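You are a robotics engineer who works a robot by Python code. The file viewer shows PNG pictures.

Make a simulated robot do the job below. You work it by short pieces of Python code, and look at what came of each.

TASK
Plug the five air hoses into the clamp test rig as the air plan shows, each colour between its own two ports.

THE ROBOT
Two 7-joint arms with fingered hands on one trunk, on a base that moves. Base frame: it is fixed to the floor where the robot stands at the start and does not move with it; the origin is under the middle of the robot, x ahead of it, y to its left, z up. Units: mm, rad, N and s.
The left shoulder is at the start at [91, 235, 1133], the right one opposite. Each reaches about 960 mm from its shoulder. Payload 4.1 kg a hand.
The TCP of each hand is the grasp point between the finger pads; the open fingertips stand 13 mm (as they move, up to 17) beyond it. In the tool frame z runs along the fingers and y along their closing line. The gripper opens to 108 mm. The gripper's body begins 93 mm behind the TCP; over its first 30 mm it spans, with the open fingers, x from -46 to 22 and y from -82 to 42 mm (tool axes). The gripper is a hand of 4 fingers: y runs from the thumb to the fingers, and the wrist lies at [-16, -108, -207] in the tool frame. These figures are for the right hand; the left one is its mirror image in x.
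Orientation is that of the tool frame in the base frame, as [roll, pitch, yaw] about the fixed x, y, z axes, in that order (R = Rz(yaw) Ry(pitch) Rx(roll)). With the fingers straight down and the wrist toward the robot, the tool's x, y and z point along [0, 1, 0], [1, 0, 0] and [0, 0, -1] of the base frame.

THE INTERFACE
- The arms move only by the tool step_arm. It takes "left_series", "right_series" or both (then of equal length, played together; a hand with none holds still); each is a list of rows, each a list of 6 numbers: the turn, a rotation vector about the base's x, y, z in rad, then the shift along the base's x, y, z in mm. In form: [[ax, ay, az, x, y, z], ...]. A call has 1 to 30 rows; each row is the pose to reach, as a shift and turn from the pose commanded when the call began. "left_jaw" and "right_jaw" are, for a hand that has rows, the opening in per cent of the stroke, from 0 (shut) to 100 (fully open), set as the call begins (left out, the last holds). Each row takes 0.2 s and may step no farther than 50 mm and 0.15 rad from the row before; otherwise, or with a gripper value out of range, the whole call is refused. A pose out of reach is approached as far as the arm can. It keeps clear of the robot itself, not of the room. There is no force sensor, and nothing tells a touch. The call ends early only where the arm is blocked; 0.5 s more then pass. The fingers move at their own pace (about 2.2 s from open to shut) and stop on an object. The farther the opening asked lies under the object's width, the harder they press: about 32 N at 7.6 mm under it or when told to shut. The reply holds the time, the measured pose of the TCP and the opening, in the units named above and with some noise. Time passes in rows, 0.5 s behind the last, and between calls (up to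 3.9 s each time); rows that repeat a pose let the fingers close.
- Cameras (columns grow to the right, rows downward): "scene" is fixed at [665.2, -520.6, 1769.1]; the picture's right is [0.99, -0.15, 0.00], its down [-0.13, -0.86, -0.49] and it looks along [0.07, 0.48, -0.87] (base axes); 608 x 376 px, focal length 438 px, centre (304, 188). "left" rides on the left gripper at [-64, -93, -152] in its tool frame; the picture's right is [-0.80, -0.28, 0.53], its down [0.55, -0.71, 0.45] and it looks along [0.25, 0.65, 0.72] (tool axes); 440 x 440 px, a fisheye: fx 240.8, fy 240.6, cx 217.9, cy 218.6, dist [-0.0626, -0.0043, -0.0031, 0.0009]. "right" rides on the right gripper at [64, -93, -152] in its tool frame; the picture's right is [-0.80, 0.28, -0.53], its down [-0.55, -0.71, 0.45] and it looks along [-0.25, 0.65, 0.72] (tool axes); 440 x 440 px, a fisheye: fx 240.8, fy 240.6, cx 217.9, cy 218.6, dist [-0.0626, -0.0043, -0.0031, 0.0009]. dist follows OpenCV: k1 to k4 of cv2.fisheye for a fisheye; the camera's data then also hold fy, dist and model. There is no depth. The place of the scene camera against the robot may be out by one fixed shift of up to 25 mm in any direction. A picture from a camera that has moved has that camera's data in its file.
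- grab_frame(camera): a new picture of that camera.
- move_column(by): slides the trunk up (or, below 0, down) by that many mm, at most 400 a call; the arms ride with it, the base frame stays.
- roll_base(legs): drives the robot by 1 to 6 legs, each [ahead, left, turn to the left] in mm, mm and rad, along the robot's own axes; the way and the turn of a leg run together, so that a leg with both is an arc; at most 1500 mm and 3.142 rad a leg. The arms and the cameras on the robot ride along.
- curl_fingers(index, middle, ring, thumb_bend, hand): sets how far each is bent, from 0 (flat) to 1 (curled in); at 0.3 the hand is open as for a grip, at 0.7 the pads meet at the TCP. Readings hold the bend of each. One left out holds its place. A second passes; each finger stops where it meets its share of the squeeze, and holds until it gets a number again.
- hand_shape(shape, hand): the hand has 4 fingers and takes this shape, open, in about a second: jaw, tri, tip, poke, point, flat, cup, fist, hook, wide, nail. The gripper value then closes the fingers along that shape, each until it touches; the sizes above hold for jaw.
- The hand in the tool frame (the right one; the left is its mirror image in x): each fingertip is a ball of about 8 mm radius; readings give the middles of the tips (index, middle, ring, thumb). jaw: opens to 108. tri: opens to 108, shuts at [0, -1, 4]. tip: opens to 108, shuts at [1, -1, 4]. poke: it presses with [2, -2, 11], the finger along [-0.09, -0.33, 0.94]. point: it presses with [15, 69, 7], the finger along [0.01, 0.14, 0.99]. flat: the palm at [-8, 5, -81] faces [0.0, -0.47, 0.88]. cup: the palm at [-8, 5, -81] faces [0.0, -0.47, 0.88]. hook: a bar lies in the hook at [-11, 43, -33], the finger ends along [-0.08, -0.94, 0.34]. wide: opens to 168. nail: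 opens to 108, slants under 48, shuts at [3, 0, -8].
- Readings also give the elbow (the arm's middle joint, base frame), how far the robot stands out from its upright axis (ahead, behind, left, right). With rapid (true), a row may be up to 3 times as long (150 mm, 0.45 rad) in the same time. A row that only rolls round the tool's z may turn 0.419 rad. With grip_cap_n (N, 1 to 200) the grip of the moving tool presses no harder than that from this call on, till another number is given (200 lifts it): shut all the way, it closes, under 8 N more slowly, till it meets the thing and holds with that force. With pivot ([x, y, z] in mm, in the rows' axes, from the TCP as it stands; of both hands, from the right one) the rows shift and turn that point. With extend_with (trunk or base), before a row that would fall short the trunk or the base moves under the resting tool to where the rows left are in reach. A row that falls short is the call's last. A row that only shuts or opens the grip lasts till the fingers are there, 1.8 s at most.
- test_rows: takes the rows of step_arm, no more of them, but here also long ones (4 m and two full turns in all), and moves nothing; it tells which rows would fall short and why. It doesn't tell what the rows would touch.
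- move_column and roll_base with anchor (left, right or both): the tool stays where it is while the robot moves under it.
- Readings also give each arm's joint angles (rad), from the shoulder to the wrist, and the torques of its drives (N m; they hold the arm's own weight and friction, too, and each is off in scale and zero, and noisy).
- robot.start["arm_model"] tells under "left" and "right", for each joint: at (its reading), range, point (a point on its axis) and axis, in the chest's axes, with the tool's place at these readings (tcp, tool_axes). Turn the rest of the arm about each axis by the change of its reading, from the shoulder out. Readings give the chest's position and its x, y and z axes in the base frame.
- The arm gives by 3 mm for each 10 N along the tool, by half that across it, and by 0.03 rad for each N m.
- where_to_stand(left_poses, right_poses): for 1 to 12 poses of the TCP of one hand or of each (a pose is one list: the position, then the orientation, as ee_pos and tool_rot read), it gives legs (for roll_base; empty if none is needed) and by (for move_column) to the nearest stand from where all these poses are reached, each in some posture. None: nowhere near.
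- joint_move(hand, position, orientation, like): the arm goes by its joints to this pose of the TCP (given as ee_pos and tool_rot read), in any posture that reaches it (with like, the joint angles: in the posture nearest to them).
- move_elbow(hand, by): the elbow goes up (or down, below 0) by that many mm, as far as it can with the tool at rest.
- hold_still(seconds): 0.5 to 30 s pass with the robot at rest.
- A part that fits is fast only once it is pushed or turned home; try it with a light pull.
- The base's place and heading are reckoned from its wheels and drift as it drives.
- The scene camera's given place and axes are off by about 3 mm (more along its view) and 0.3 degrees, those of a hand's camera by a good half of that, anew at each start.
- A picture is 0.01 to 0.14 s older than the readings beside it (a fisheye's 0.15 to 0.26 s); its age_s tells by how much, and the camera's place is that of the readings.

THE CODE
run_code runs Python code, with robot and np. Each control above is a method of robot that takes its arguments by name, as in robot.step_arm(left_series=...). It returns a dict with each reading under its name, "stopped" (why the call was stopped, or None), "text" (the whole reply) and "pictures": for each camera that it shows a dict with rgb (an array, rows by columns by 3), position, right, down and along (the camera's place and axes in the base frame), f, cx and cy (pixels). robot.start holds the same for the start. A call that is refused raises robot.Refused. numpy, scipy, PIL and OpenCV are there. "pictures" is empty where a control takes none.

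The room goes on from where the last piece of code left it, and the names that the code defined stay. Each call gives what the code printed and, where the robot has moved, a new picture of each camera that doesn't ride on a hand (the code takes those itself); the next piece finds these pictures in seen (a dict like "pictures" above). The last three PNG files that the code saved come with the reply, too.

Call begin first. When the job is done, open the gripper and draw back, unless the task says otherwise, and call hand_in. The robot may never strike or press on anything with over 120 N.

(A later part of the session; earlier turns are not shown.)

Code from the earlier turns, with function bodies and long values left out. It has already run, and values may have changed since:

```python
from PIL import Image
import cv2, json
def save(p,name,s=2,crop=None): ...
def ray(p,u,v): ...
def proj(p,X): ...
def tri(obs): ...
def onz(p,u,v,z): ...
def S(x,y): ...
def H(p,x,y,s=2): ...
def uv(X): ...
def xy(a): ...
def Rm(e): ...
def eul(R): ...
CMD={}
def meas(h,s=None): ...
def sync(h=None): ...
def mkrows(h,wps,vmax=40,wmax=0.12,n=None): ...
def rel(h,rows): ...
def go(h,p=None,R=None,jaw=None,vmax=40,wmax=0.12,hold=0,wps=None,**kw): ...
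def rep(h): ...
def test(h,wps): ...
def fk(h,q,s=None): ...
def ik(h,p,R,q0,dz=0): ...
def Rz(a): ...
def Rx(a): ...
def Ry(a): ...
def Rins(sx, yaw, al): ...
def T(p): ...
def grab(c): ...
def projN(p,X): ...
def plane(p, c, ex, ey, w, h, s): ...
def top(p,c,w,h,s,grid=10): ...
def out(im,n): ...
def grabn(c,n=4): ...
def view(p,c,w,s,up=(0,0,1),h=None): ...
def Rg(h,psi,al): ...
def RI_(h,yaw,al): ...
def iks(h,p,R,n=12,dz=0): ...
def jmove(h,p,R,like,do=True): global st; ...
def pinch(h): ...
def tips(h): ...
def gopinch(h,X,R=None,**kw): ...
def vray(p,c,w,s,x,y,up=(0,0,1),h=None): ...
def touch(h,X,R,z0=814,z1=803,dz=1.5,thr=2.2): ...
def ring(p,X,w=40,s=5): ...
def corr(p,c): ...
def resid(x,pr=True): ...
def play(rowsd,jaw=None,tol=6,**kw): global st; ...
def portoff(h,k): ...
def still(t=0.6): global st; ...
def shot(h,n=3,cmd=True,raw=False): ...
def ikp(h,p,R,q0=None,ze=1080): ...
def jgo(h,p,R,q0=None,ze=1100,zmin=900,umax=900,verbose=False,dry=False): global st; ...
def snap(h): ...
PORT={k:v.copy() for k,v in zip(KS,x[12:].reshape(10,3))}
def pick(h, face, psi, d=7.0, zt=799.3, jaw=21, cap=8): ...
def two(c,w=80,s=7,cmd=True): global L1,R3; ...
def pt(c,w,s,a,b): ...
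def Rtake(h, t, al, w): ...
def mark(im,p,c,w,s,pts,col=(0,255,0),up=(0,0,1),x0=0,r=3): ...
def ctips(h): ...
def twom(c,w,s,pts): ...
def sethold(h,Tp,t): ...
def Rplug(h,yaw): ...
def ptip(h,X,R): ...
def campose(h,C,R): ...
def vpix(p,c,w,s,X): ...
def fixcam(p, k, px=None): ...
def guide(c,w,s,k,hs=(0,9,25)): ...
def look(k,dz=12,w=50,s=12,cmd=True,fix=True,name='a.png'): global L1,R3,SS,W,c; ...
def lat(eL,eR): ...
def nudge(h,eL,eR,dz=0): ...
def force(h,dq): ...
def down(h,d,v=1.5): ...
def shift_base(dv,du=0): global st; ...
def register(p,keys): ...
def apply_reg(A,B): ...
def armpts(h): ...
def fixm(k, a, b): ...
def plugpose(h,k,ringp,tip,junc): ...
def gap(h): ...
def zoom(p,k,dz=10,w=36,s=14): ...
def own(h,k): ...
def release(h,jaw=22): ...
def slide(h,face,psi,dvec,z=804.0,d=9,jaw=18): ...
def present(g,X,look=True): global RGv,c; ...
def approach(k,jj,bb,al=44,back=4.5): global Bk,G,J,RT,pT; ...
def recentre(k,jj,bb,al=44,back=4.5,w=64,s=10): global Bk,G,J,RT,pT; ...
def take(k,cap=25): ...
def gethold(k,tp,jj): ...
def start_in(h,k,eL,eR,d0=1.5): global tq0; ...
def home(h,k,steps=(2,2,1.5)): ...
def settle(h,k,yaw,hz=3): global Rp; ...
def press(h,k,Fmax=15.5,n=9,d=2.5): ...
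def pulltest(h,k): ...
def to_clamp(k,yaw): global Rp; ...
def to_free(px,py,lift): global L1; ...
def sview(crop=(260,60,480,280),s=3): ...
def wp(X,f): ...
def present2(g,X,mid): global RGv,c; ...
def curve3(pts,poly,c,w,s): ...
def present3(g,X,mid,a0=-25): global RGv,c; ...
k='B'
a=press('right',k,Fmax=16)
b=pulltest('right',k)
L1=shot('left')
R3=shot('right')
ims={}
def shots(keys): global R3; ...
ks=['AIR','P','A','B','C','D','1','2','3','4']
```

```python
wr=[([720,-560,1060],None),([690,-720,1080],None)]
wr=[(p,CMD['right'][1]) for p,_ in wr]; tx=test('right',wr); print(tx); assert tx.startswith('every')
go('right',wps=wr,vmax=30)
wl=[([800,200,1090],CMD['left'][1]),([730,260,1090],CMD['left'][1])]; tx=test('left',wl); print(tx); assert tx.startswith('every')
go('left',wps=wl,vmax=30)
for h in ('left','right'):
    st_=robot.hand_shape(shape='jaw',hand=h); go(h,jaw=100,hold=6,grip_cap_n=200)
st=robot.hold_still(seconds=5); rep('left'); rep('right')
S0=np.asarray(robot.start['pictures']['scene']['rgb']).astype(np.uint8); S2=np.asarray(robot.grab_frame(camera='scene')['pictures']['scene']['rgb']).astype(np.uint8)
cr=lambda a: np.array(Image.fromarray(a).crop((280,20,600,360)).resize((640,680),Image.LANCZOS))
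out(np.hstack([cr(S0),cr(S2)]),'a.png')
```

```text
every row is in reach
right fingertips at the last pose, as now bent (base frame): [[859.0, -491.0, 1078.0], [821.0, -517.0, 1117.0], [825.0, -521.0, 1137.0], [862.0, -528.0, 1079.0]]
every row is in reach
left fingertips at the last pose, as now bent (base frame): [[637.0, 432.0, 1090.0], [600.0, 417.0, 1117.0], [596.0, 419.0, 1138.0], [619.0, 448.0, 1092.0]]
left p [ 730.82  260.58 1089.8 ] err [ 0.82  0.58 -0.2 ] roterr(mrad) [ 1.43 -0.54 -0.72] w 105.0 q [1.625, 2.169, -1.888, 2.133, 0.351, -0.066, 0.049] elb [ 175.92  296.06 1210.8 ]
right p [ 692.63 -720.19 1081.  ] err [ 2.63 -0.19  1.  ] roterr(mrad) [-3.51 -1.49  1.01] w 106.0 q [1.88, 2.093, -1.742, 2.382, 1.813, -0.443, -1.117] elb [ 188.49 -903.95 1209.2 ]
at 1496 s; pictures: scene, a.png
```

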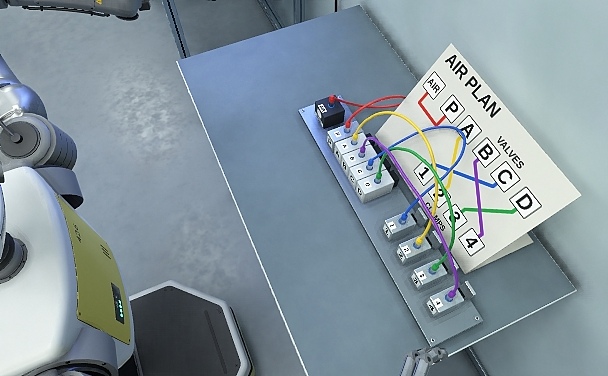

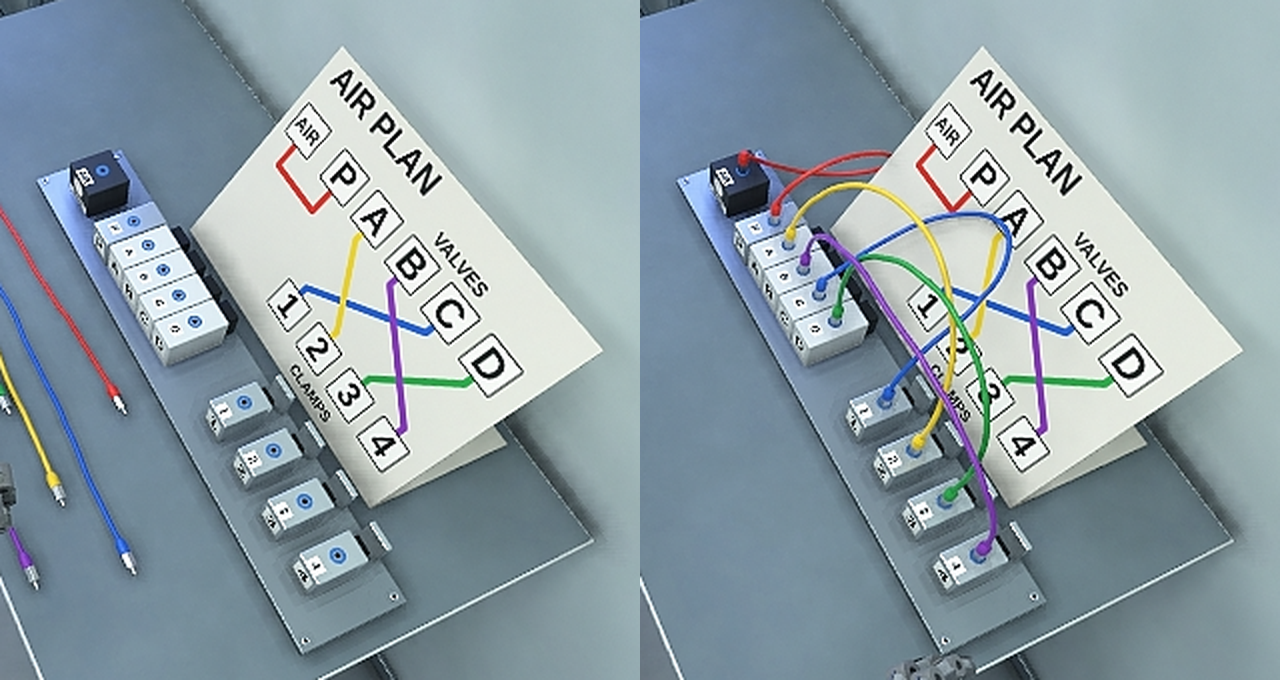

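Request:
hand_in()

```text
Handed in.
```

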